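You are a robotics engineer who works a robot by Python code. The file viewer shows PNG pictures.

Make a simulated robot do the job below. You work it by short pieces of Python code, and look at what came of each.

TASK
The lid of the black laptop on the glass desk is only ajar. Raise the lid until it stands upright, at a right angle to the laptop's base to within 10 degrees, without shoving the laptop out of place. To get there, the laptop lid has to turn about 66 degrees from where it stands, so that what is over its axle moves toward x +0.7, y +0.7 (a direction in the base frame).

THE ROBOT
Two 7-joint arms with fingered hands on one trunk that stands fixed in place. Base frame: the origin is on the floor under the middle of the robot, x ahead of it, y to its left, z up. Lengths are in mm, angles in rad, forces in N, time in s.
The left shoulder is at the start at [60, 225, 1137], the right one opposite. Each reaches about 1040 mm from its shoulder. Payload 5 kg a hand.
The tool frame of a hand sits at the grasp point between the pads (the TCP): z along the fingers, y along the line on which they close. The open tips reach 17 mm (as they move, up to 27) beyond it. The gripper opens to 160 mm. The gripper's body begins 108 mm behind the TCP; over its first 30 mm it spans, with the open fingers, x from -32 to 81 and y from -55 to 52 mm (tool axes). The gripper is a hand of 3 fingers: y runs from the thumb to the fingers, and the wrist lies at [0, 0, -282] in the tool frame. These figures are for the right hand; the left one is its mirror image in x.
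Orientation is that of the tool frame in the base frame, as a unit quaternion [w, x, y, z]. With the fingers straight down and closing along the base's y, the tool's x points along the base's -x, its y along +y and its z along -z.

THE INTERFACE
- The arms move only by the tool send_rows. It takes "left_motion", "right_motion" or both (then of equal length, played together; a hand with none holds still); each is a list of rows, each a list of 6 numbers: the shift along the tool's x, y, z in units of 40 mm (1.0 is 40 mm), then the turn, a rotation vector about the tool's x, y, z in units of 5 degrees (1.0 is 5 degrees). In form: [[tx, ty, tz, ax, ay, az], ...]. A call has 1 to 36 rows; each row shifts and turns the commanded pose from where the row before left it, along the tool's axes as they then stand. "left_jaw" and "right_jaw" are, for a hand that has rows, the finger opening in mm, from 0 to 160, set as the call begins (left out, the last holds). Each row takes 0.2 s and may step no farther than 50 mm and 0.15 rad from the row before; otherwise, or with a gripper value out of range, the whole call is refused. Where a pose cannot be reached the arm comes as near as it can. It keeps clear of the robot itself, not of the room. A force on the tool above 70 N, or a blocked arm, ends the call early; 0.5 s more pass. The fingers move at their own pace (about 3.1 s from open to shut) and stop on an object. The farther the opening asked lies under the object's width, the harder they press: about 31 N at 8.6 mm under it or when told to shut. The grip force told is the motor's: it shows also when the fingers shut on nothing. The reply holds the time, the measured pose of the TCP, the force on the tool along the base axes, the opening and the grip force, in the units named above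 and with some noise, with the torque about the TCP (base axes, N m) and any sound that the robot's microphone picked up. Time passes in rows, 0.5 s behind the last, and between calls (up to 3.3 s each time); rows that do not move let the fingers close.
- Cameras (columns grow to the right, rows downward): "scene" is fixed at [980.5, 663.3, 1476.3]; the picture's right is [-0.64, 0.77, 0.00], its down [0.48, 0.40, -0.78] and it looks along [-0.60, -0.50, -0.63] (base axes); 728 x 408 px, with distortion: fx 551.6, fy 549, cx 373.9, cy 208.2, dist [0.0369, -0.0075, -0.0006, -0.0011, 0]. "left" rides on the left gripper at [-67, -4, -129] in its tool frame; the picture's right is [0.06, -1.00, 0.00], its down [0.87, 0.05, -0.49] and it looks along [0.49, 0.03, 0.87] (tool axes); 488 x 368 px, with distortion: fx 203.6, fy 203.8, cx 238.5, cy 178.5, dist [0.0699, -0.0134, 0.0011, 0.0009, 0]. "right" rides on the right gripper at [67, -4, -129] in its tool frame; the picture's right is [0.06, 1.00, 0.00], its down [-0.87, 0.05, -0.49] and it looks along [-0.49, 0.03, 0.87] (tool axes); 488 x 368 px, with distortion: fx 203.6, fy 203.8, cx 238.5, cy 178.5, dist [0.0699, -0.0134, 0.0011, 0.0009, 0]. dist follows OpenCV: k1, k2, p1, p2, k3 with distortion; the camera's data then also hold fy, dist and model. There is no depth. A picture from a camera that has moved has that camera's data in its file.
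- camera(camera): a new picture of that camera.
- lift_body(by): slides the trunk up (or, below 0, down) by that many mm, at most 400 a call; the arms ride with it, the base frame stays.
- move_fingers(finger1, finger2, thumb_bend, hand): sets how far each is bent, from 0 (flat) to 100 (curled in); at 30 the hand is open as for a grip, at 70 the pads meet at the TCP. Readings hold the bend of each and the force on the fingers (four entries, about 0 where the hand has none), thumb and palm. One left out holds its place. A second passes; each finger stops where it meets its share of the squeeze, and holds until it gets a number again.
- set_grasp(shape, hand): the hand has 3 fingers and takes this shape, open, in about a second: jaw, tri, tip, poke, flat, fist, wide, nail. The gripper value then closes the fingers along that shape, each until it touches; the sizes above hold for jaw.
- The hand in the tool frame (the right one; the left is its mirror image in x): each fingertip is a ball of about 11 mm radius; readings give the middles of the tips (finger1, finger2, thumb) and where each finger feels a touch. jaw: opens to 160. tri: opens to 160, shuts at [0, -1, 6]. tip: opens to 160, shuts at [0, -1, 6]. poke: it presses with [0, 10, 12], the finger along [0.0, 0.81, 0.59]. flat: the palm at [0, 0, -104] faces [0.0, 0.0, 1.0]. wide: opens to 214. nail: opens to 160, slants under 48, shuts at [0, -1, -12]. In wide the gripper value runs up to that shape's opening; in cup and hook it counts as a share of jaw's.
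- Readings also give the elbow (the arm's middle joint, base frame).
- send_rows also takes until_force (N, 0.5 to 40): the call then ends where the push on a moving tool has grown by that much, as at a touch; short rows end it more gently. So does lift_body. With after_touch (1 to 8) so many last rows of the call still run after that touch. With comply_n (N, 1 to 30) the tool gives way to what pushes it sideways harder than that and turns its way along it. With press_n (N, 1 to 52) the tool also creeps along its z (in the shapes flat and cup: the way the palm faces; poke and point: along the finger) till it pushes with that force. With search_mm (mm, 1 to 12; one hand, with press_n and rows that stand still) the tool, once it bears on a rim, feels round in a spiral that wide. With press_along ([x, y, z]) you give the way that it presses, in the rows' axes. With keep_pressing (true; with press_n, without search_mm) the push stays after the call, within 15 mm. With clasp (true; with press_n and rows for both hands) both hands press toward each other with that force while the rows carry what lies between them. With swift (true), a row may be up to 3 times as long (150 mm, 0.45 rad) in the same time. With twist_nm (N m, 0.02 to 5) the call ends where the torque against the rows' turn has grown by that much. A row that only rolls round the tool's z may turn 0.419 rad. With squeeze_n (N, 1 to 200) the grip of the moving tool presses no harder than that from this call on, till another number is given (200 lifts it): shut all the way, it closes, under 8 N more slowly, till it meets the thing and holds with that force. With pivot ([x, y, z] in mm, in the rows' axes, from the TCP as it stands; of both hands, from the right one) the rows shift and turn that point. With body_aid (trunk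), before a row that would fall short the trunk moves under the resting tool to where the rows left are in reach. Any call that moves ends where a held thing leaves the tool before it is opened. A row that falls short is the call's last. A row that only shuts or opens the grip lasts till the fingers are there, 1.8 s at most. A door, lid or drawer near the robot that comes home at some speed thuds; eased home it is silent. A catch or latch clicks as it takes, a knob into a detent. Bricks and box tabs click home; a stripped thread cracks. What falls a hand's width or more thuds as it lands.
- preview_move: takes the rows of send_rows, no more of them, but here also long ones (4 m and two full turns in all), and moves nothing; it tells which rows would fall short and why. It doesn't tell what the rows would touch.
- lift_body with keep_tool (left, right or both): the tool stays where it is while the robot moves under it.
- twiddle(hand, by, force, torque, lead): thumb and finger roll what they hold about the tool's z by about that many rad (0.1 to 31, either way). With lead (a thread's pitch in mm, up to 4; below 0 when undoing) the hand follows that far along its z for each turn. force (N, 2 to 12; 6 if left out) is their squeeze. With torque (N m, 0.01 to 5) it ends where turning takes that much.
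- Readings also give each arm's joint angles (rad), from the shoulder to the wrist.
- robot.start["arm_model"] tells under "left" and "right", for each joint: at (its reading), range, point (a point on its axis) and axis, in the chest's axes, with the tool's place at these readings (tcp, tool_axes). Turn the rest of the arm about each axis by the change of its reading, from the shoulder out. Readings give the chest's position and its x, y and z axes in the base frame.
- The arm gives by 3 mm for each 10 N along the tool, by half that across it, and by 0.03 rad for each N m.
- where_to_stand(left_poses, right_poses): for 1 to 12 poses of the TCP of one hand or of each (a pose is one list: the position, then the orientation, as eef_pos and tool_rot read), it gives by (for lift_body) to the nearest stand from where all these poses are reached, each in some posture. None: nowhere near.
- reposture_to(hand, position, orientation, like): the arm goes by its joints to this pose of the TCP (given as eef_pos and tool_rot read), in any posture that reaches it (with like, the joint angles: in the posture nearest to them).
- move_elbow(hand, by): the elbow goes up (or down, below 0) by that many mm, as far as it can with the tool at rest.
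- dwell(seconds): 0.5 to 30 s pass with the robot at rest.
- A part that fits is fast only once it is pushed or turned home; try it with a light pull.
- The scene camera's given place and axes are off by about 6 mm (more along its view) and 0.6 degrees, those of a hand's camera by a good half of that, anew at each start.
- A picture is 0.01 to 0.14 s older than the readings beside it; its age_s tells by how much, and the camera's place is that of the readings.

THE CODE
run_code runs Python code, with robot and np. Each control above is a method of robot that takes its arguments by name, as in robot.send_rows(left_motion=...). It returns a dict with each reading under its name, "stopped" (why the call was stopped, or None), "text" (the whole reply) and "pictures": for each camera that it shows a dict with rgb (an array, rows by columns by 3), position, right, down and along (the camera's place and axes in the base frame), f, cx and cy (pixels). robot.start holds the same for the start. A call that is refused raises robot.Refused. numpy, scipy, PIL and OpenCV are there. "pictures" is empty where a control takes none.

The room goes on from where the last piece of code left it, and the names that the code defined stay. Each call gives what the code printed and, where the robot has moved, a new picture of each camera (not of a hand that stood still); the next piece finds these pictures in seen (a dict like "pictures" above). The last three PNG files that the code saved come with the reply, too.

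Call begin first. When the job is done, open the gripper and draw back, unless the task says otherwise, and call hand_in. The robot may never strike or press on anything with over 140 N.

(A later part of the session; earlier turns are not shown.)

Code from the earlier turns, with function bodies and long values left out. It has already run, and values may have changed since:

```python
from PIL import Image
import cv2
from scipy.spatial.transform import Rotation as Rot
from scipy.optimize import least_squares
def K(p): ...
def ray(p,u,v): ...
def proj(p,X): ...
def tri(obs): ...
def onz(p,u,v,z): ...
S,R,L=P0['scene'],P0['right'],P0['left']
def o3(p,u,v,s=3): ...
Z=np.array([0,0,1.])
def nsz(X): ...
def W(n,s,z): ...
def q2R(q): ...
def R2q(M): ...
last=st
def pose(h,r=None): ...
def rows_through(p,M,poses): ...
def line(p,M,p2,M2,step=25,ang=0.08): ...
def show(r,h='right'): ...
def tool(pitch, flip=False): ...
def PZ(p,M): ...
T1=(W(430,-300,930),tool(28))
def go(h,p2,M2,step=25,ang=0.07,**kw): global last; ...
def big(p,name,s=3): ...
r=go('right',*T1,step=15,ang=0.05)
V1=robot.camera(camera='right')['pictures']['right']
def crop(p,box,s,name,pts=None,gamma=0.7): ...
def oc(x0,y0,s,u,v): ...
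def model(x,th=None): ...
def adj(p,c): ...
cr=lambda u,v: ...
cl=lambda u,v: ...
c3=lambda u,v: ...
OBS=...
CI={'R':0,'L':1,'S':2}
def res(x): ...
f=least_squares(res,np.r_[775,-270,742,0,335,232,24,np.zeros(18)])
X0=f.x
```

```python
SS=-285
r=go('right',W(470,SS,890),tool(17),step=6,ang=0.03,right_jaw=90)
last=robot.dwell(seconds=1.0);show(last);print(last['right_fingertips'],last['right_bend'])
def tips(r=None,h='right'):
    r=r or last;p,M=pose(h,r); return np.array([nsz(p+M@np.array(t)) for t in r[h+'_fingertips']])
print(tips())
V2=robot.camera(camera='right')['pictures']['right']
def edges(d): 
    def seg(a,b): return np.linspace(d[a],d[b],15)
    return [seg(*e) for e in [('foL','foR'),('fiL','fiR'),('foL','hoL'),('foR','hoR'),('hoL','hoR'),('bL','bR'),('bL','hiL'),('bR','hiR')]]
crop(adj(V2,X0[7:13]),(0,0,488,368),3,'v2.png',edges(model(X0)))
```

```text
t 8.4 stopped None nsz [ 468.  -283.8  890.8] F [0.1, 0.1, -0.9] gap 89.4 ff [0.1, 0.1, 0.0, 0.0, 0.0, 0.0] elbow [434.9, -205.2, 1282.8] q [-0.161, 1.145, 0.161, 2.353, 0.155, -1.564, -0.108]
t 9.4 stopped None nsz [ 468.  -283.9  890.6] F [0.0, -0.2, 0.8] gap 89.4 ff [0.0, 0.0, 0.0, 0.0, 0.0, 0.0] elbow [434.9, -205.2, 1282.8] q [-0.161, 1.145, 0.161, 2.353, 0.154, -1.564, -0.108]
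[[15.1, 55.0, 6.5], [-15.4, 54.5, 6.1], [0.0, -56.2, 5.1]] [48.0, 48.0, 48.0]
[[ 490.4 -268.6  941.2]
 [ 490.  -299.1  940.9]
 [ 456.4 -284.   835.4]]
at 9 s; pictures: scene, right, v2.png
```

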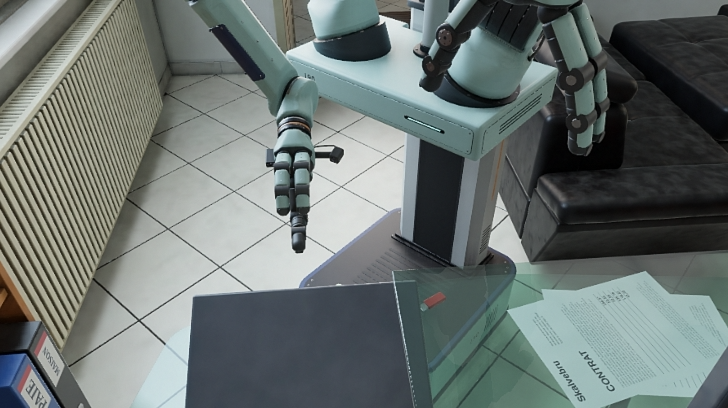

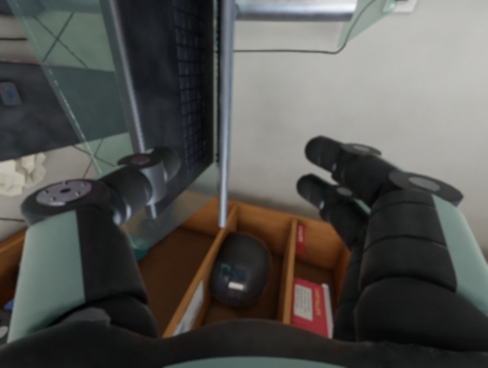

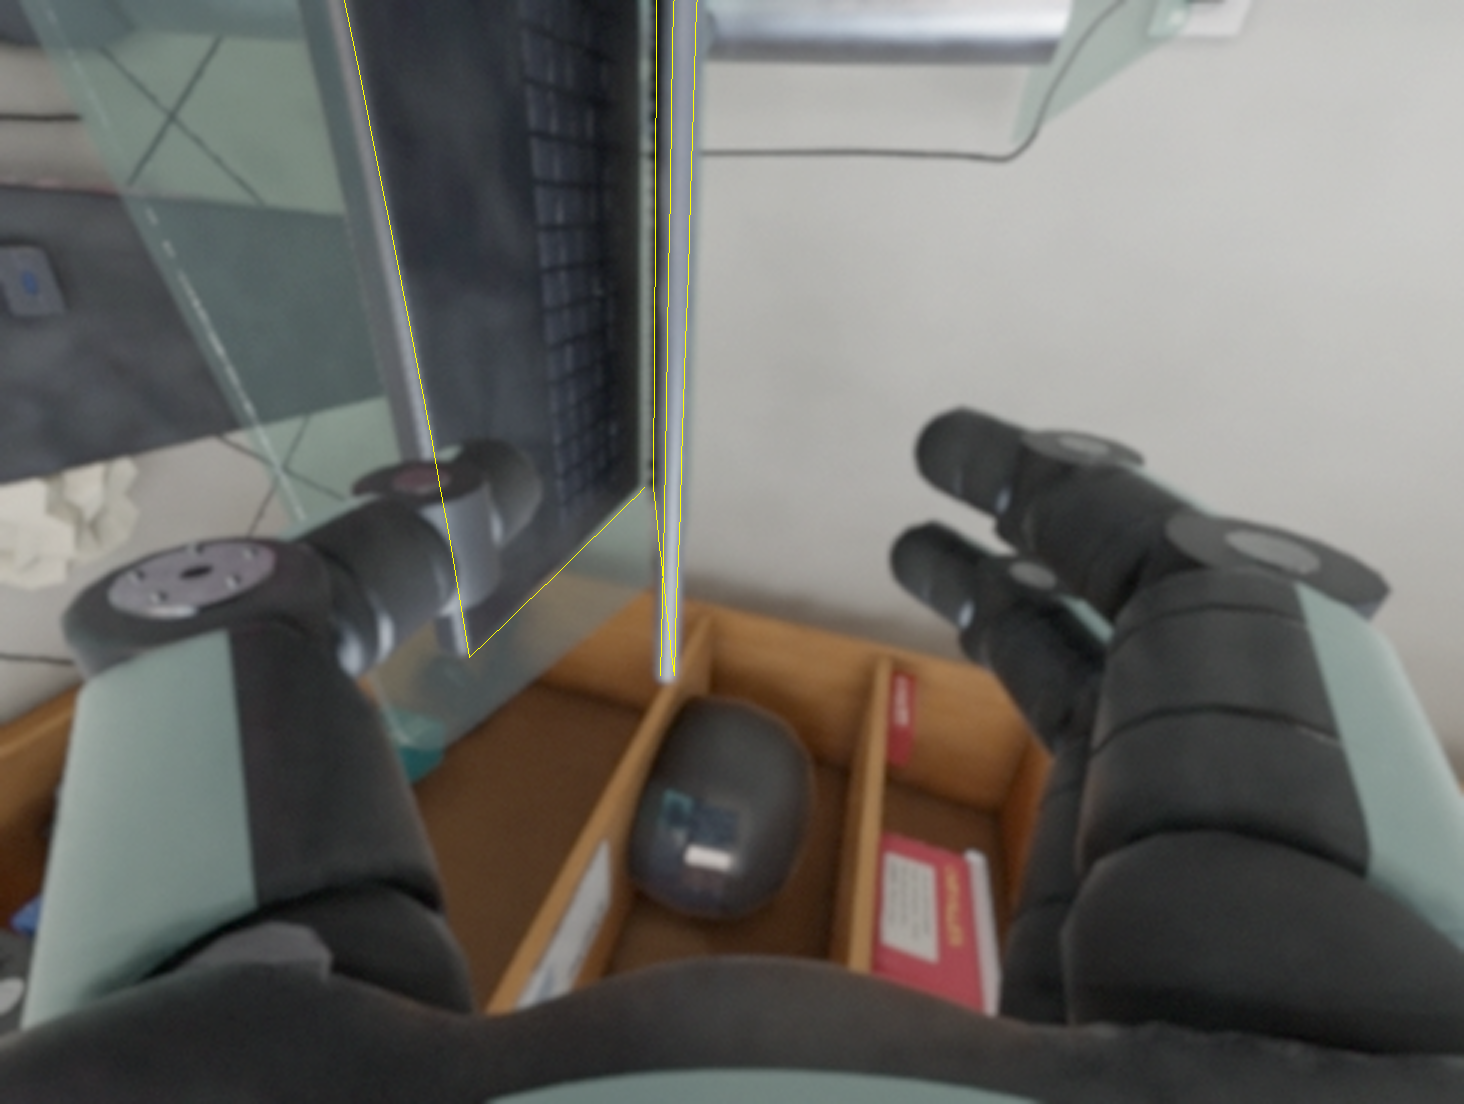

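```python
TH=np.array([0,-56.2,5.1]); HN,HZ=773.3,736.5
def pitch(th): return 17+max(0,th-25)*(23/65)
def arcpose(th,rad=205):
    a=np.radians(th); n=HN-rad*np.cos(a)-11*np.sin(a); z=HZ+rad*np.sin(a)-11*np.cos(a)
    M=tool(pitch(th)); return W(n,SS,z)-M@TH,M
Ml=tool(17)
r=go('right',W(525,SS,805)-Ml@TH,Ml,step=8,until_force=5)
print(tips())
r=go('right',*arcpose(19.5),step=5,until_force=4)
print(tips())
V3=robot.camera(camera='right')['pictures']['right']
crop(adj(V3,X0[7:13]),(0,0,488,368),3,'v3.png',edges(model(X0)))
```

```text
t 12.8 stopped None nsz [ 536.6 -286.   859.9] F [-0.5, -0.4, 0.5] gap 89.4 ff [0.1, 0.0, 0.1, 0.0, 0.1, 0.0] elbow [442.9, -169.3, 1254.9] q [-0.223, 1.239, 0.154, 2.121, 0.122, -1.412, -0.113]
[[ 559.  -270.8  910.5]
 [ 558.5 -301.3  910.2]
 [ 525.  -286.2  804.7]]
t 15.5 stopped None nsz [ 587.6 -283.3  849.6] F [-0.3, 0.4, 1.3] gap 89.4 ff [0.0, 0.1, 0.0, 0.0, 0.0, 0.0] elbow [439.8, -140.9, 1244.0] q [-0.274, 1.292, 0.155, 1.958, 0.112, -1.292, -0.117]
[[ 609.9 -268.4  900.4]
 [ 609.3 -298.9  899.9]
 [ 576.1 -283.1  794.4]]
at 16 s; pictures: scene, right, v3.png
```

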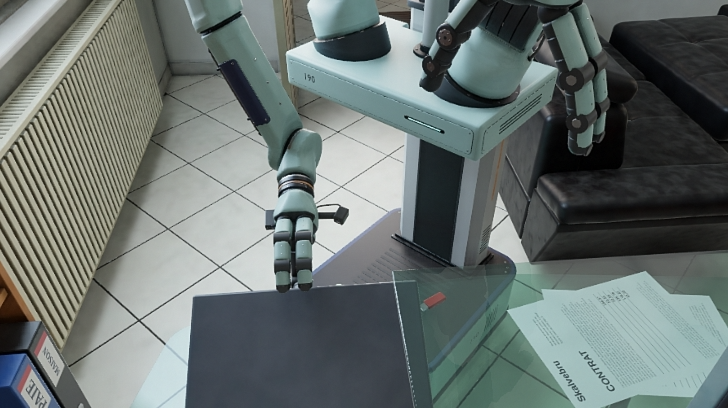

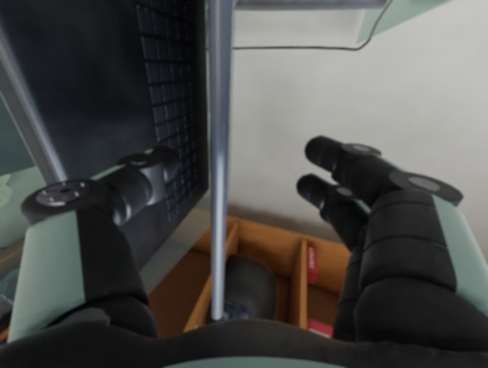

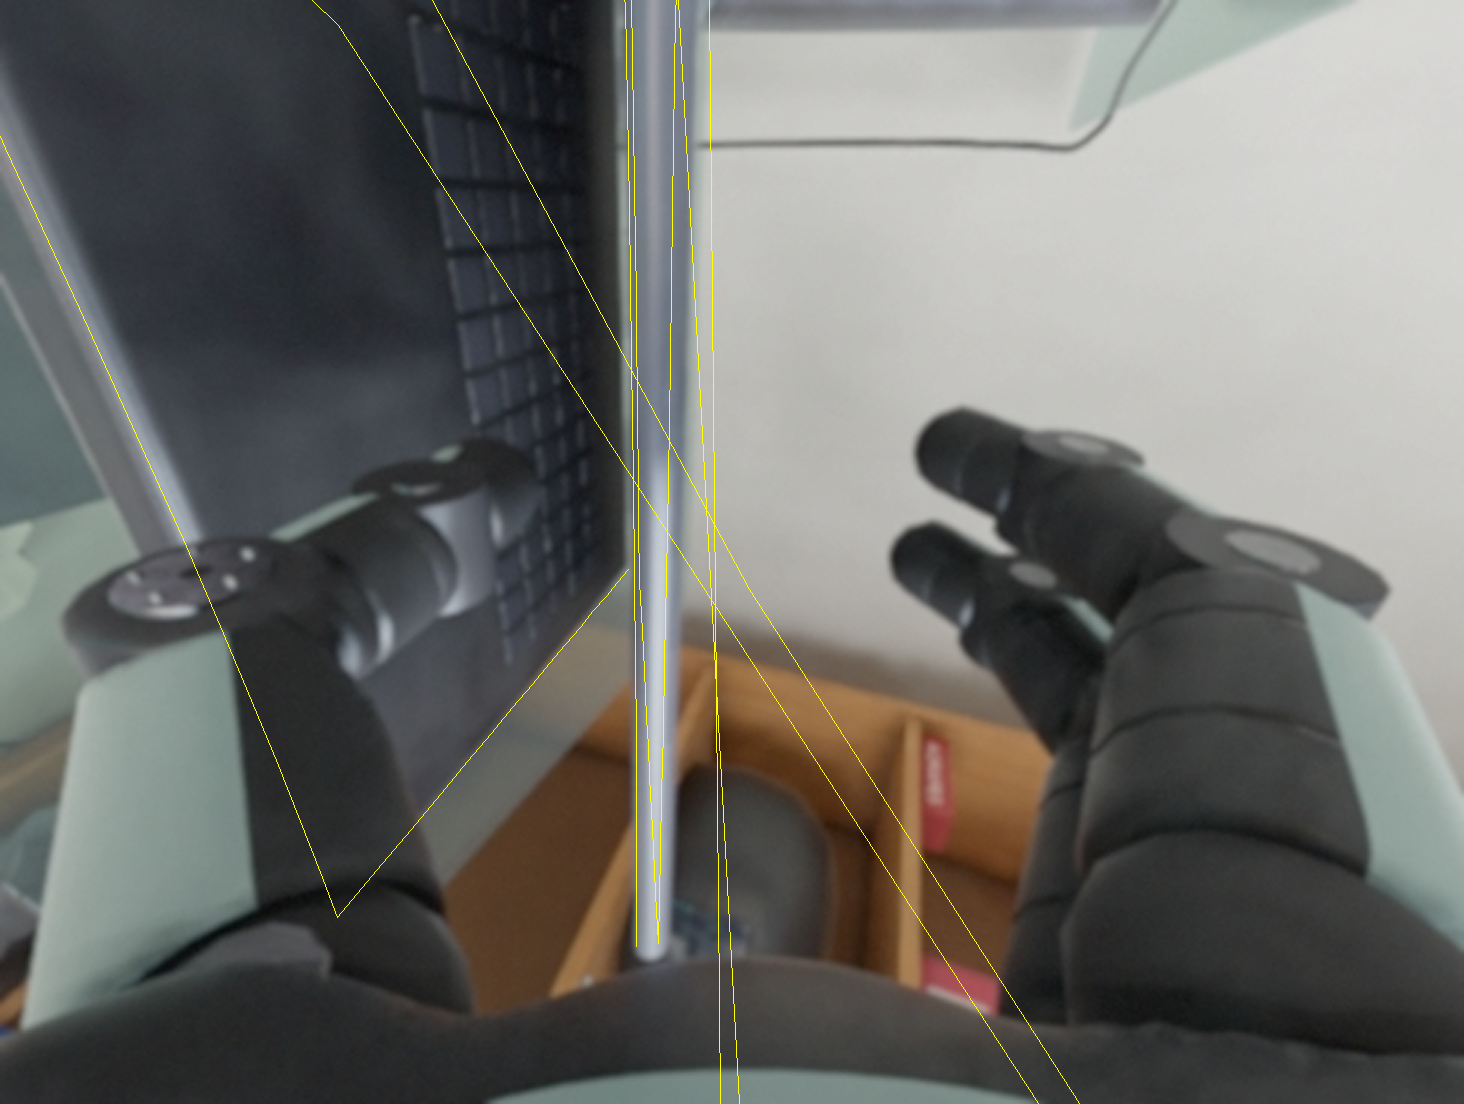

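```python
def arc(t0,t1,dt=1.0,uf=10,still=0):
    global last
    p,M=pose('right'); N=int(np.ceil(abs(t1-t0)/dt))
    ps=[arcpose(t0+(t1-t0)*k/N) for k in range(1,N+1)]
    rows=rows_through(p,M,ps)+[[0]*6]*still
    r=robot.send_rows(right_motion=rows,until_force=uf); last=r; show(r); print(tips()[2], 'F nsz',nsz(np.array(r['right_wrist_force'])))
    if 'sound' in r['text']: print(r['text'])
    return r
def edges2(d,p):
    out=[]
    for e in [('foL','foR'),('fiL','fiR'),('foL','hoL'),('foR','hoR'),('hoL','hoR'),('bL','bR'),('bL','hiL'),('bR','hiR')]:
        s=np.linspace(d[e[0]],d[e[1]],40); v=s-p['position']; c=(v@p['along'])/np.linalg.norm(v,axis=1)
        s=s[c>0.5]
        if len(s)>1: out.append(s)
    return out
def over(cam,th,name,s=3):
    p=robot.camera(camera=cam)['pictures'][cam]; i={'right':0,'left':1,'scene':2}[cam]
    q=adj(p,X0[7+6*i:13+6*i]); crop(q,(0,0,p['rgb'].shape[1],p['rgb'].shape[0]),s,name,edges2(model(X0,th),q)); return p
r=arc(19.5,33,0.75,still=3)
V4=over('right',33,'v4.png');L4=over('left',33,'l4.png')
```

```text
t 20.3 stopped None nsz [ 610.1 -287.1  893.3] F [-2.1, -1.3, -4.3] gap 87.9 ff [0.0, 0.1, 0.0, 0.0, 4.4, 0.0] elbow [422.5, -138.2, 1292.9] q [-0.342, 1.178, 0.152, 1.944, 0.138, -1.103, -0.152]
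[ 594.6 -286.7  837.8] F nsz [-2.4  0.6 -4.3]
at 20 s; pictures: scene, right, v4.png, l4.png
```

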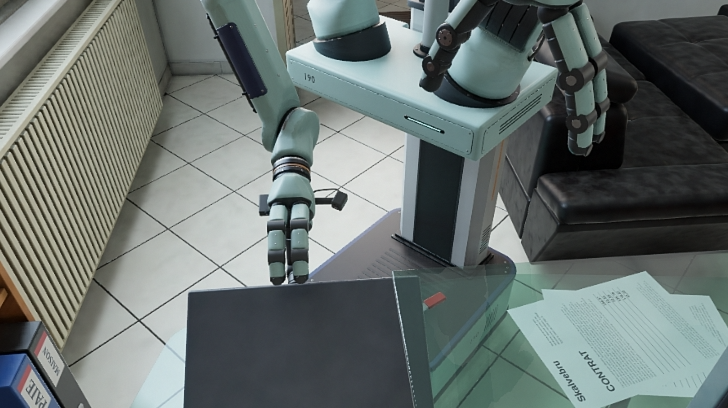

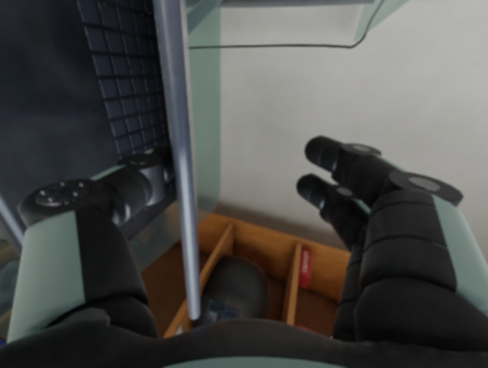

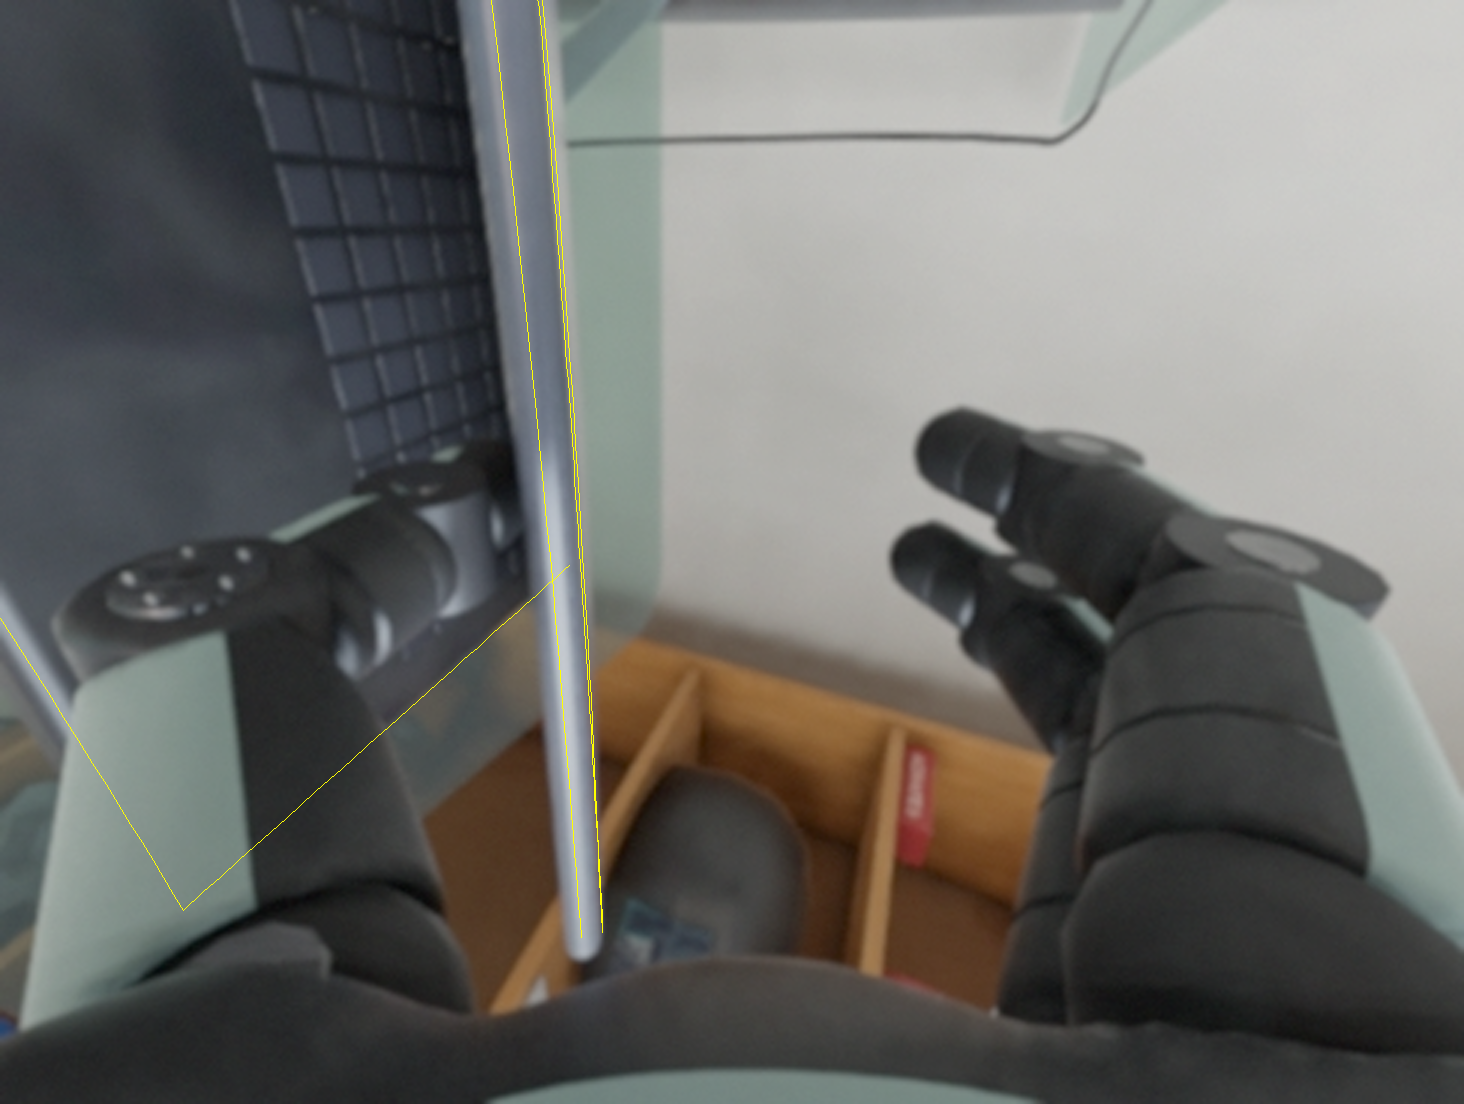

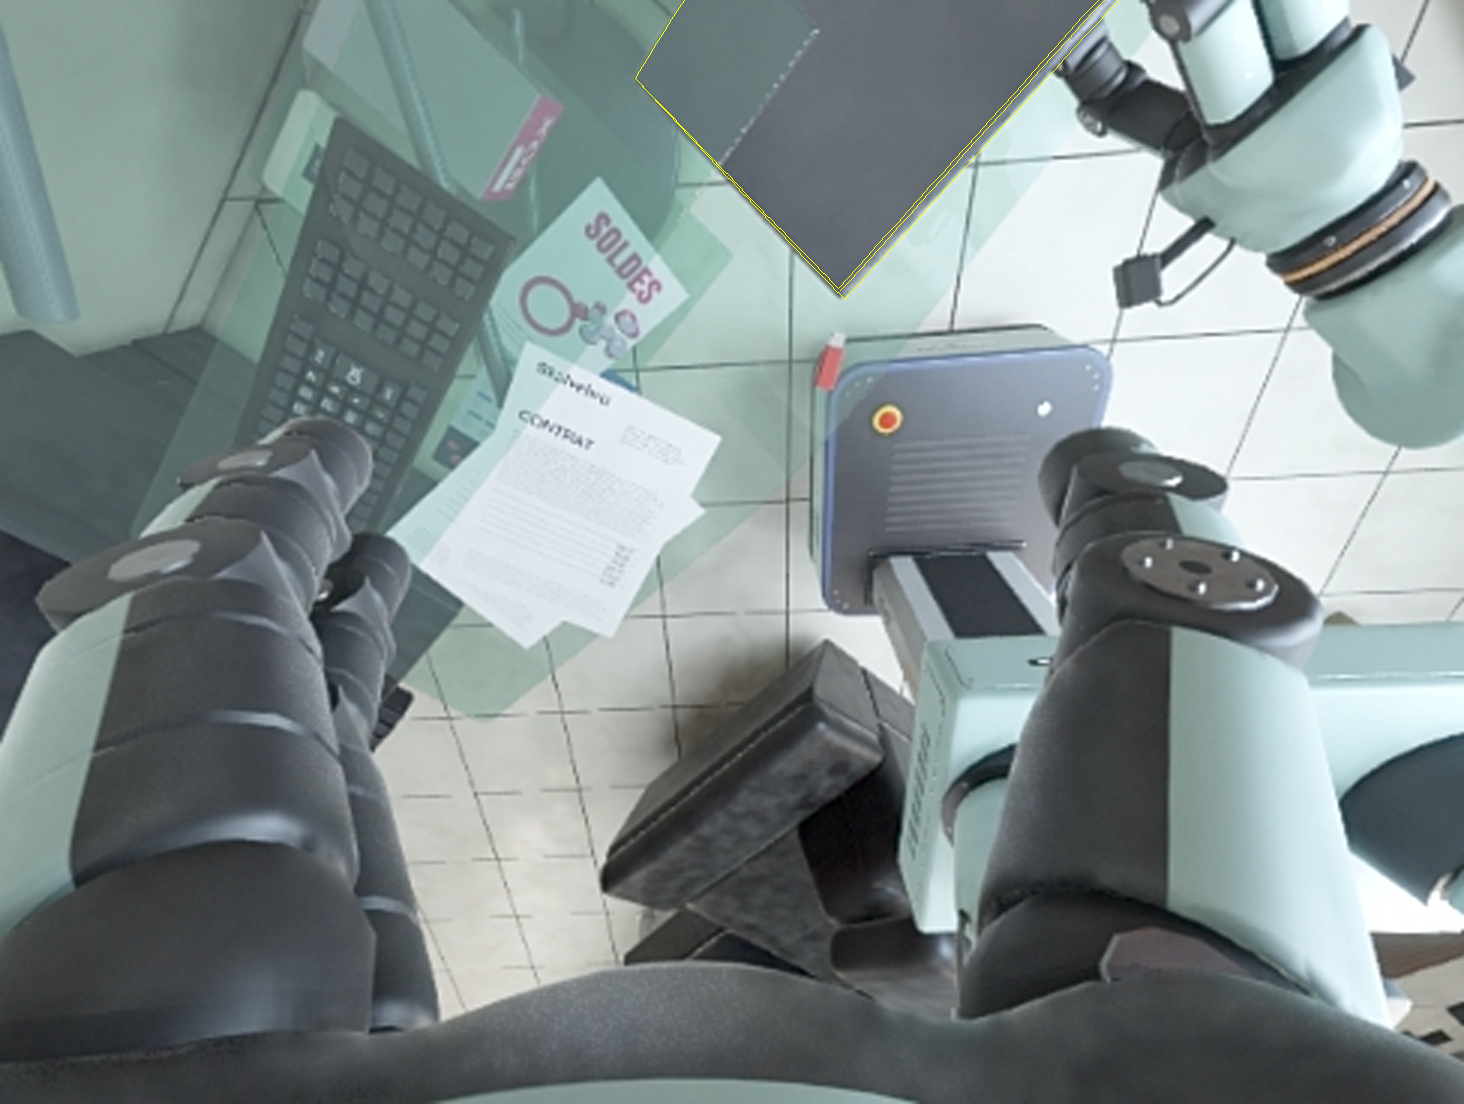

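```python
r=arc(33,58,1.0,uf=6,still=3)
V5=over('right',57,'v5.png');L5=over('left',57,'l5.png')
```

```text
t 26.4 stopped None nsz [ 677.4 -284.7  957.4] F [-0.6, -1.9, -2.5] gap 87.4 ff [0.0, 0.0, 0.1, 0.0, 2.5, 0.0] elbow [383.0, -103.1, 1355.8] q [-0.525, 1.065, 0.075, 1.709, 0.183, -0.546, -0.305]
[ 654.2 -285.3  906.1] F nsz [-1.8 -0.9 -2.5]
at 26 s; pictures: scene, right, v5.png, l5.png
```

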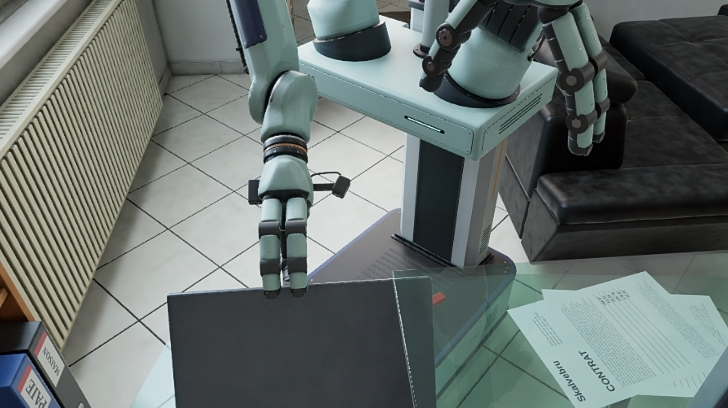

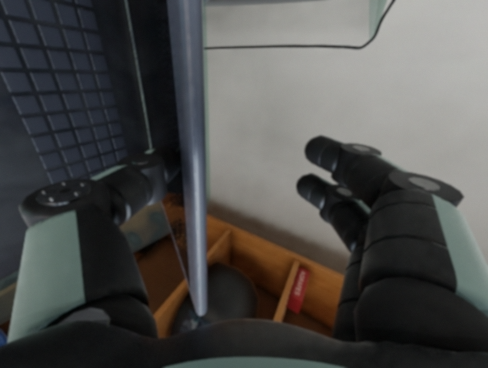

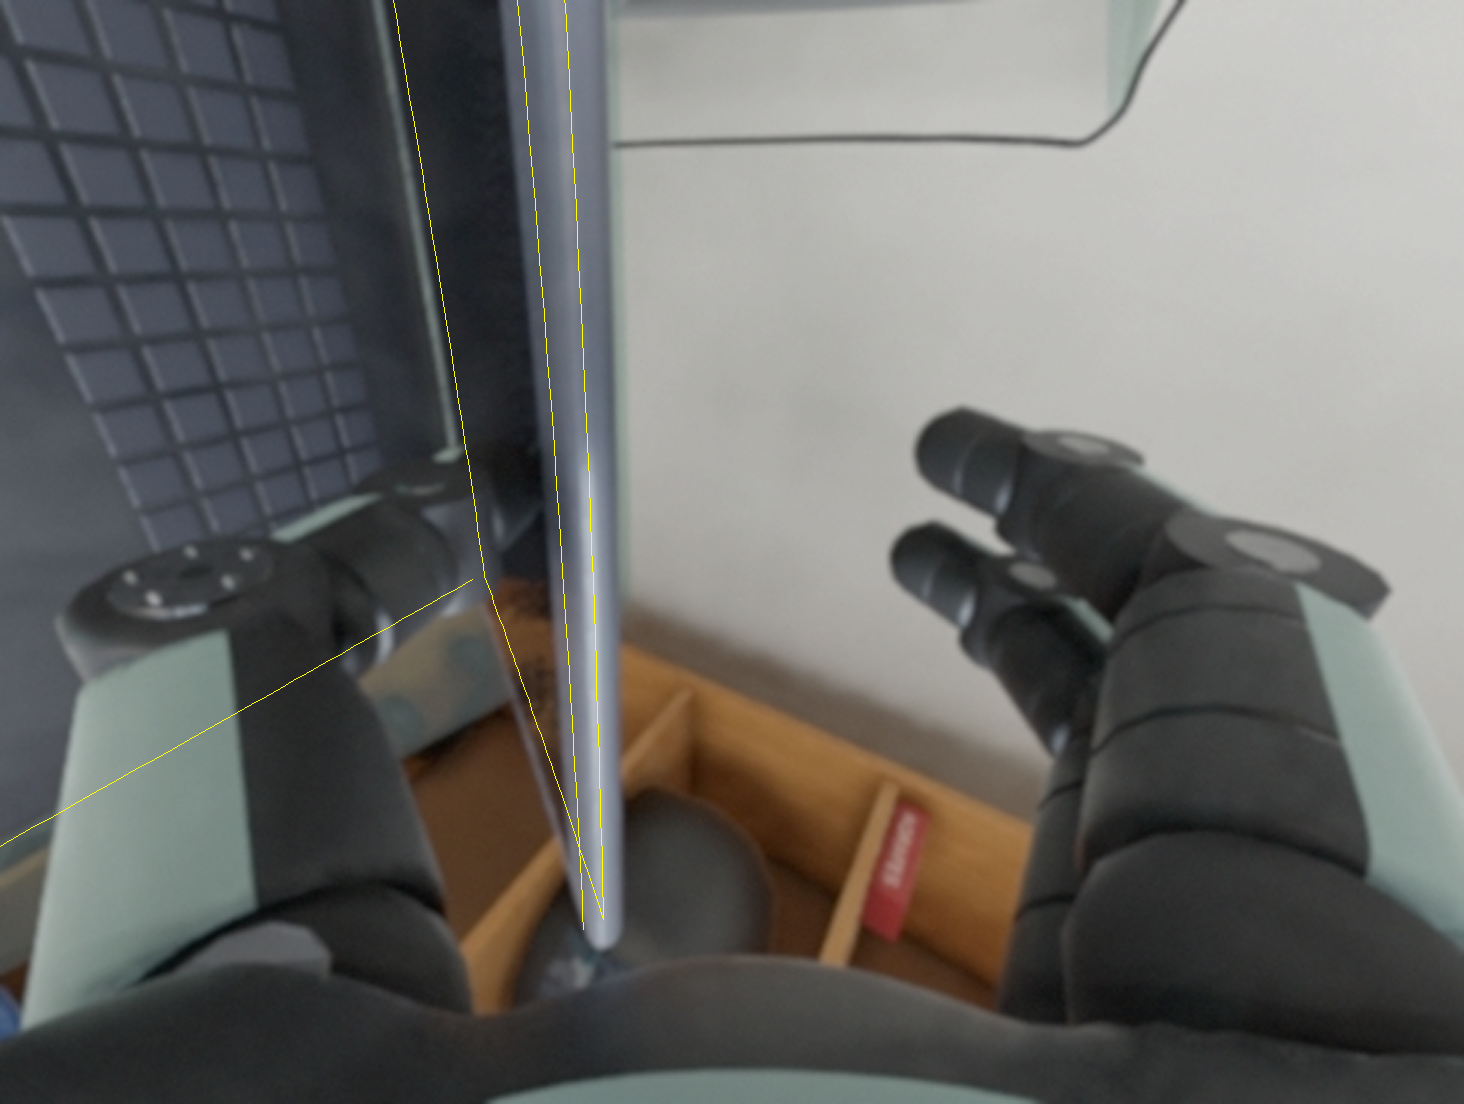

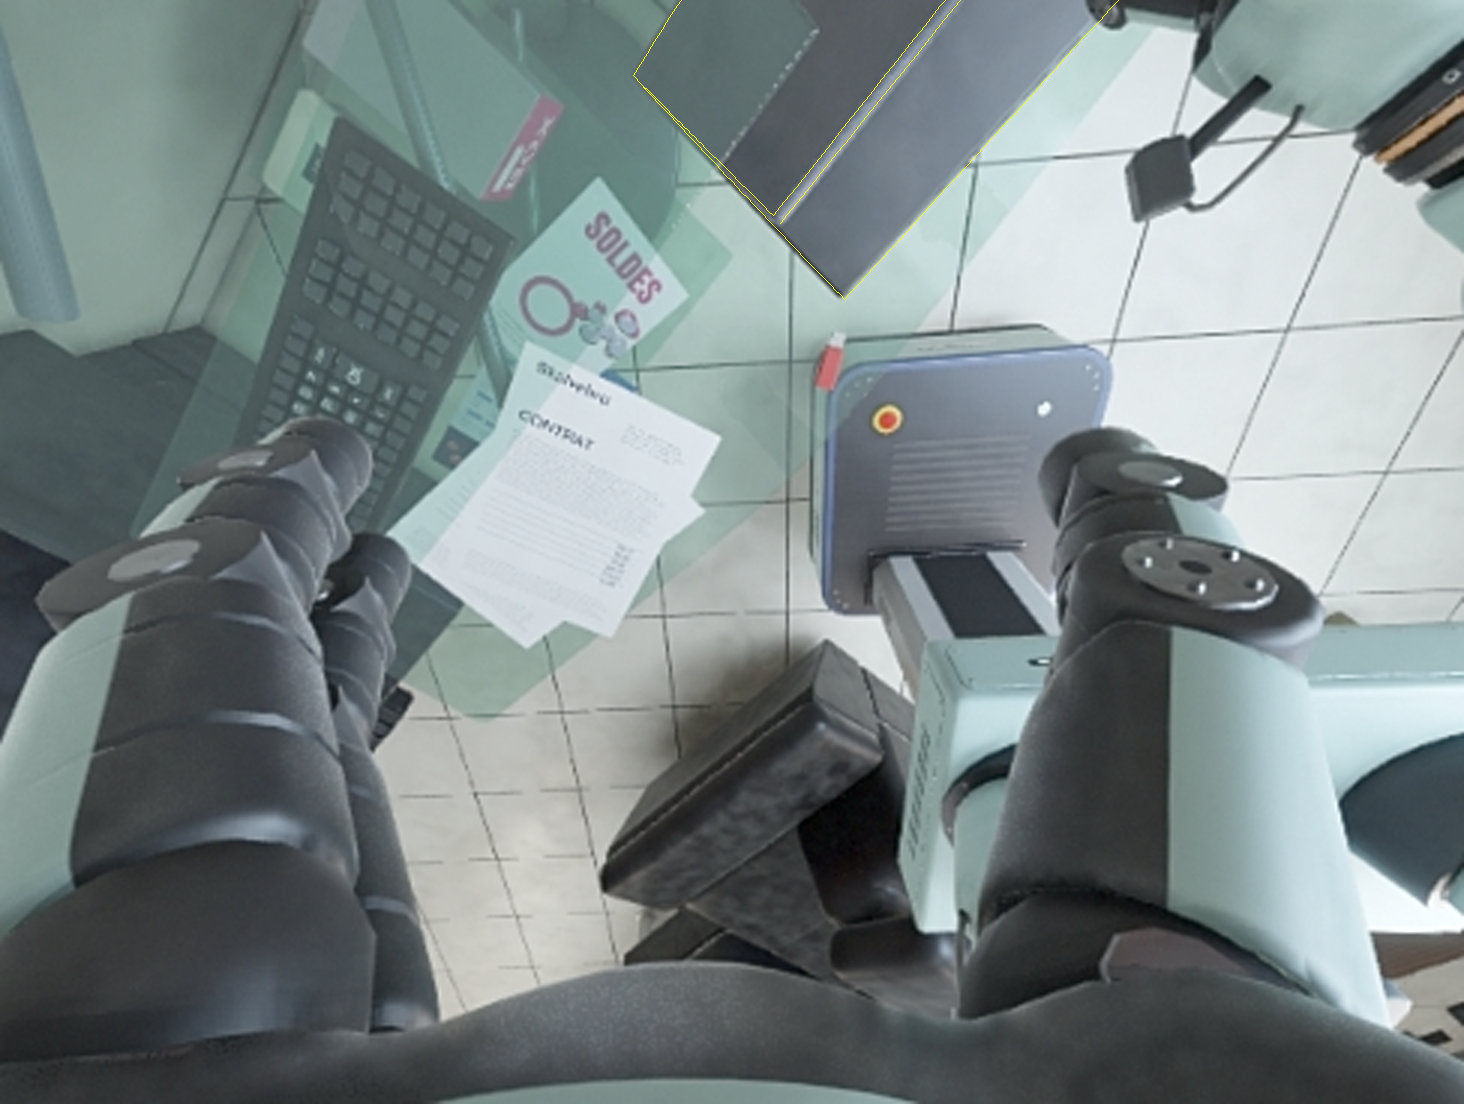

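```python
r=arc(58,78,0.8,uf=4,still=3)
L6=over('left',77.5,'l6.png');S6=over('scene',77.5,'s6.png',2)
```

```text
t 32.2 stopped None nsz [ 746.7 -284.1  982. ] F [-0.3, -1.5, -0.8] gap 88.3 ff [0.1, 0.0, 0.1, 0.0, 1.9, 0.0] elbow [359.7, -47.0, 1341.8] q [-0.681, 1.145, -0.086, 1.346, 0.218, -0.096, -0.405]
[ 717.  -284.1  933.8] F nsz [-1.3 -0.8 -0.8]
at 32 s; pictures: scene, right, l6.png, s6.png
```

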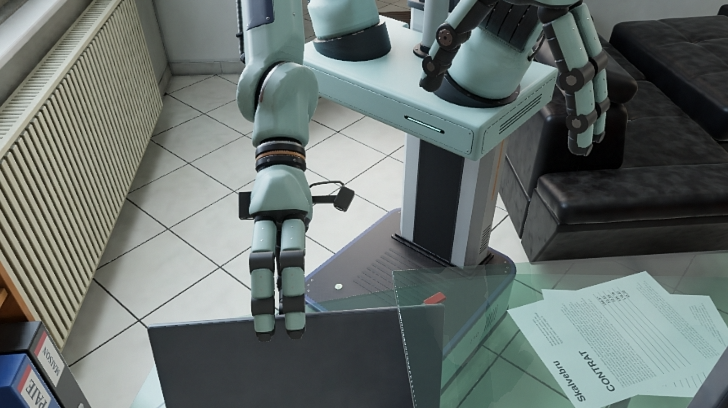

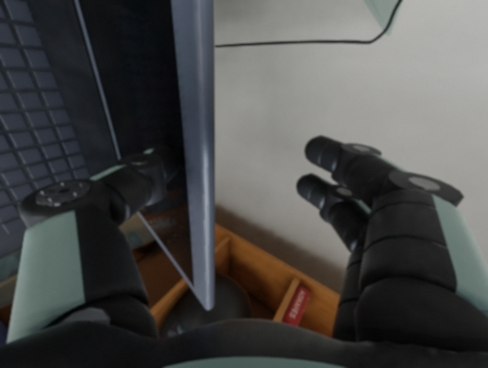

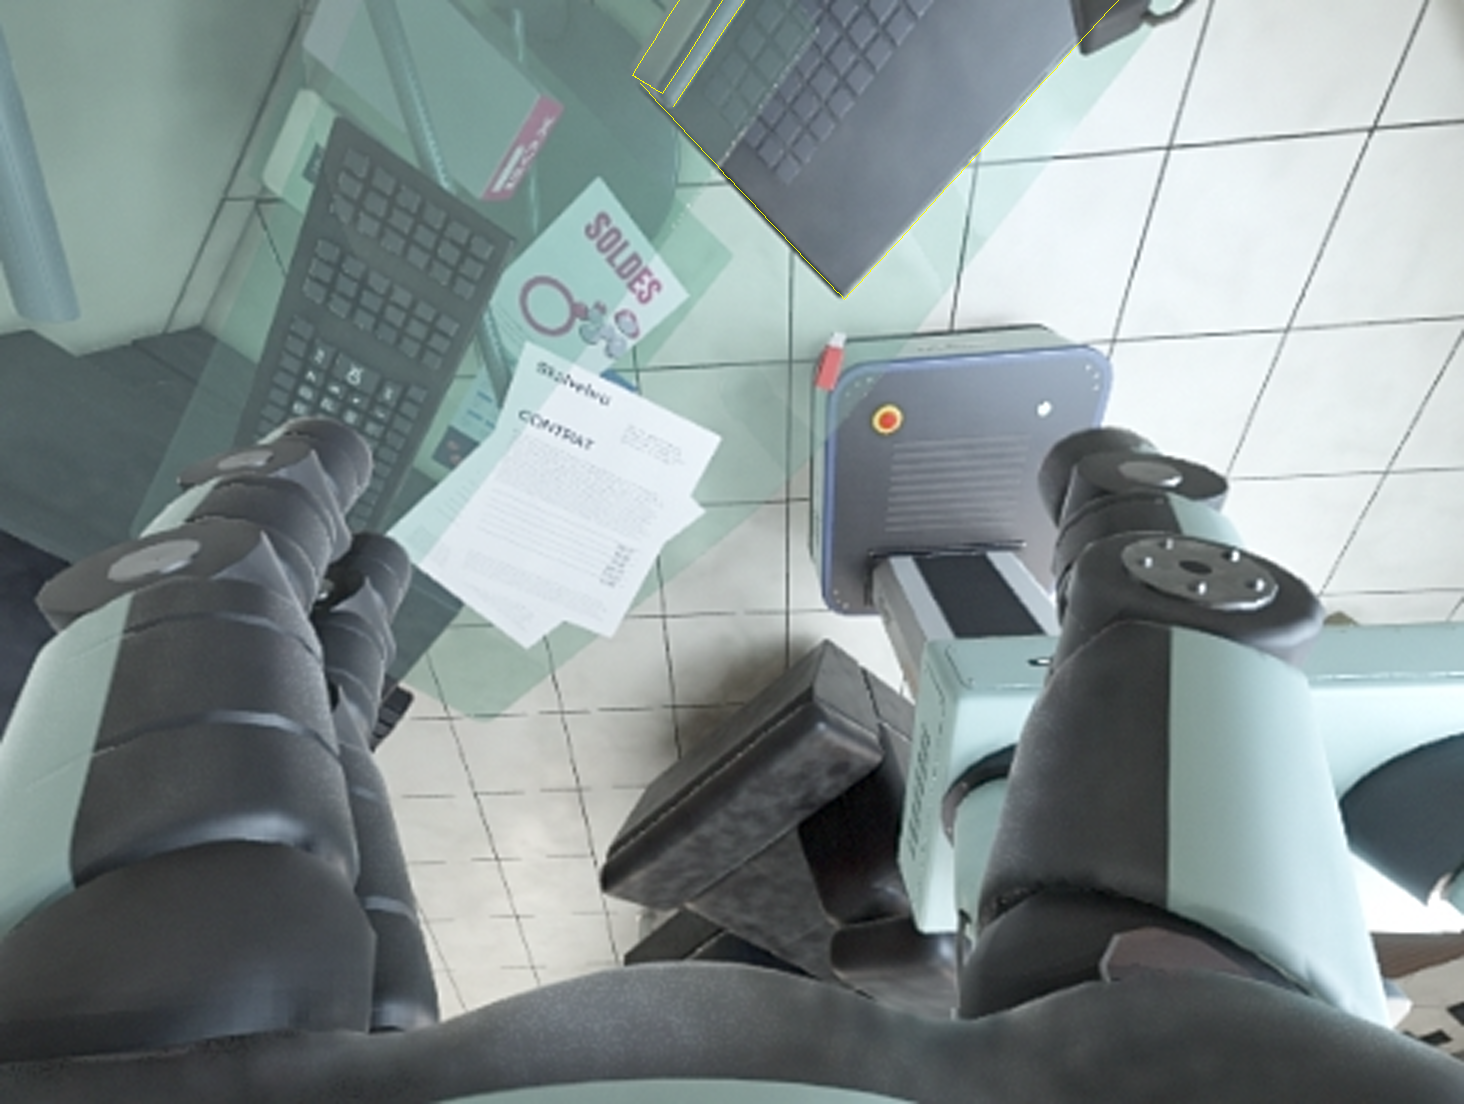

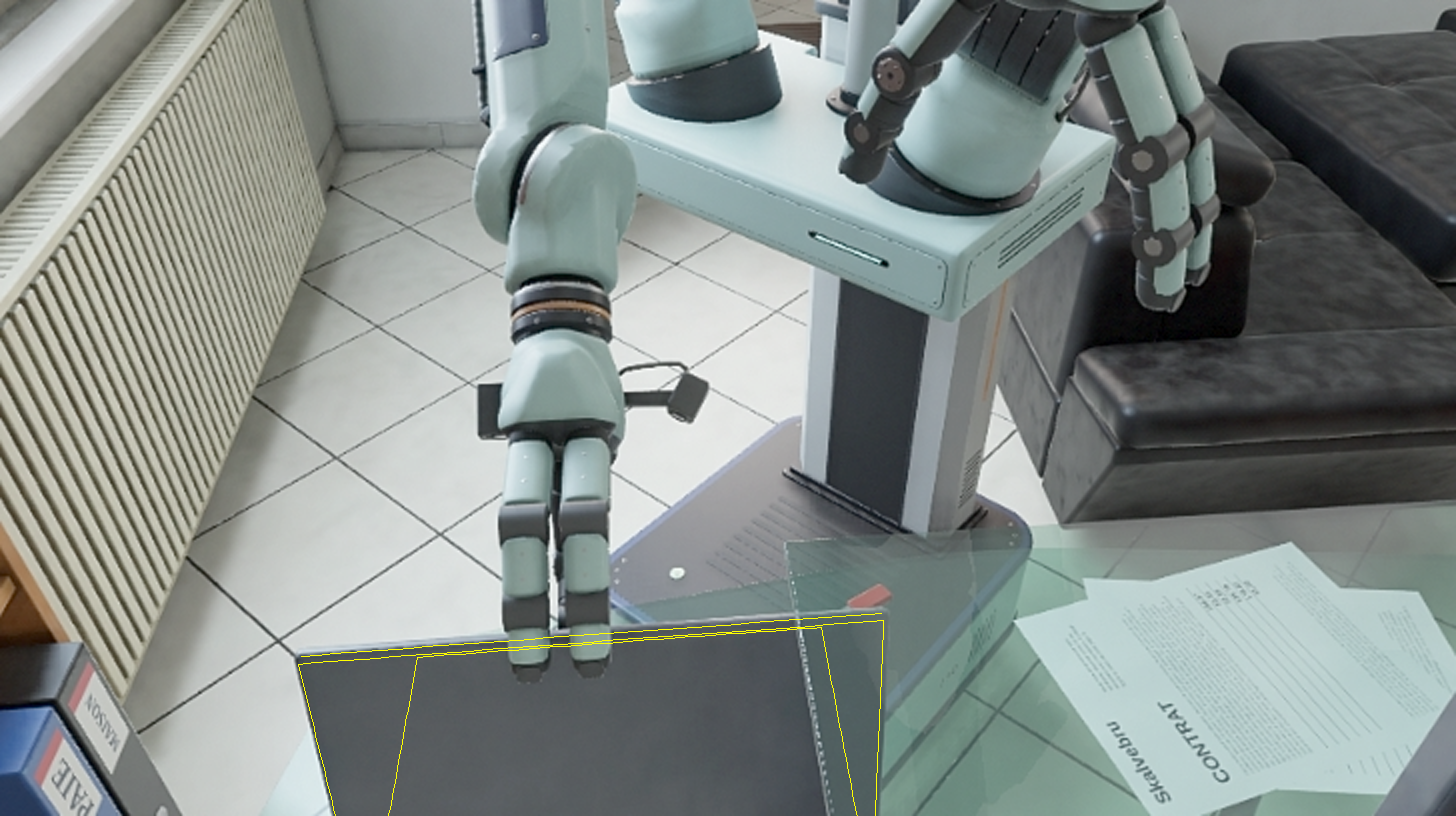

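```python
r=arc(78,90.5,0.7,uf=4,still=3)
L7=over('left',90,'l7.png');S7=over('scene',90,'s7.png',2)
```

```text
t 36.6 stopped None nsz [ 798.  -284.9  989.6] F [-1.6, -1.5, -1.2] gap 89.4 ff [0.0, 0.0, 0.0, 0.0, 2.4, 0.0] elbow [353.4, -1.1, 1294.4] q [-0.757, 1.3, -0.244, 0.96, 0.166, 0.3, -0.415]
[ 764.4 -286.   942.4] F nsz [-2.2  0.1 -1.2]
at 37 s; pictures: scene, right, l7.png, s7.png
```

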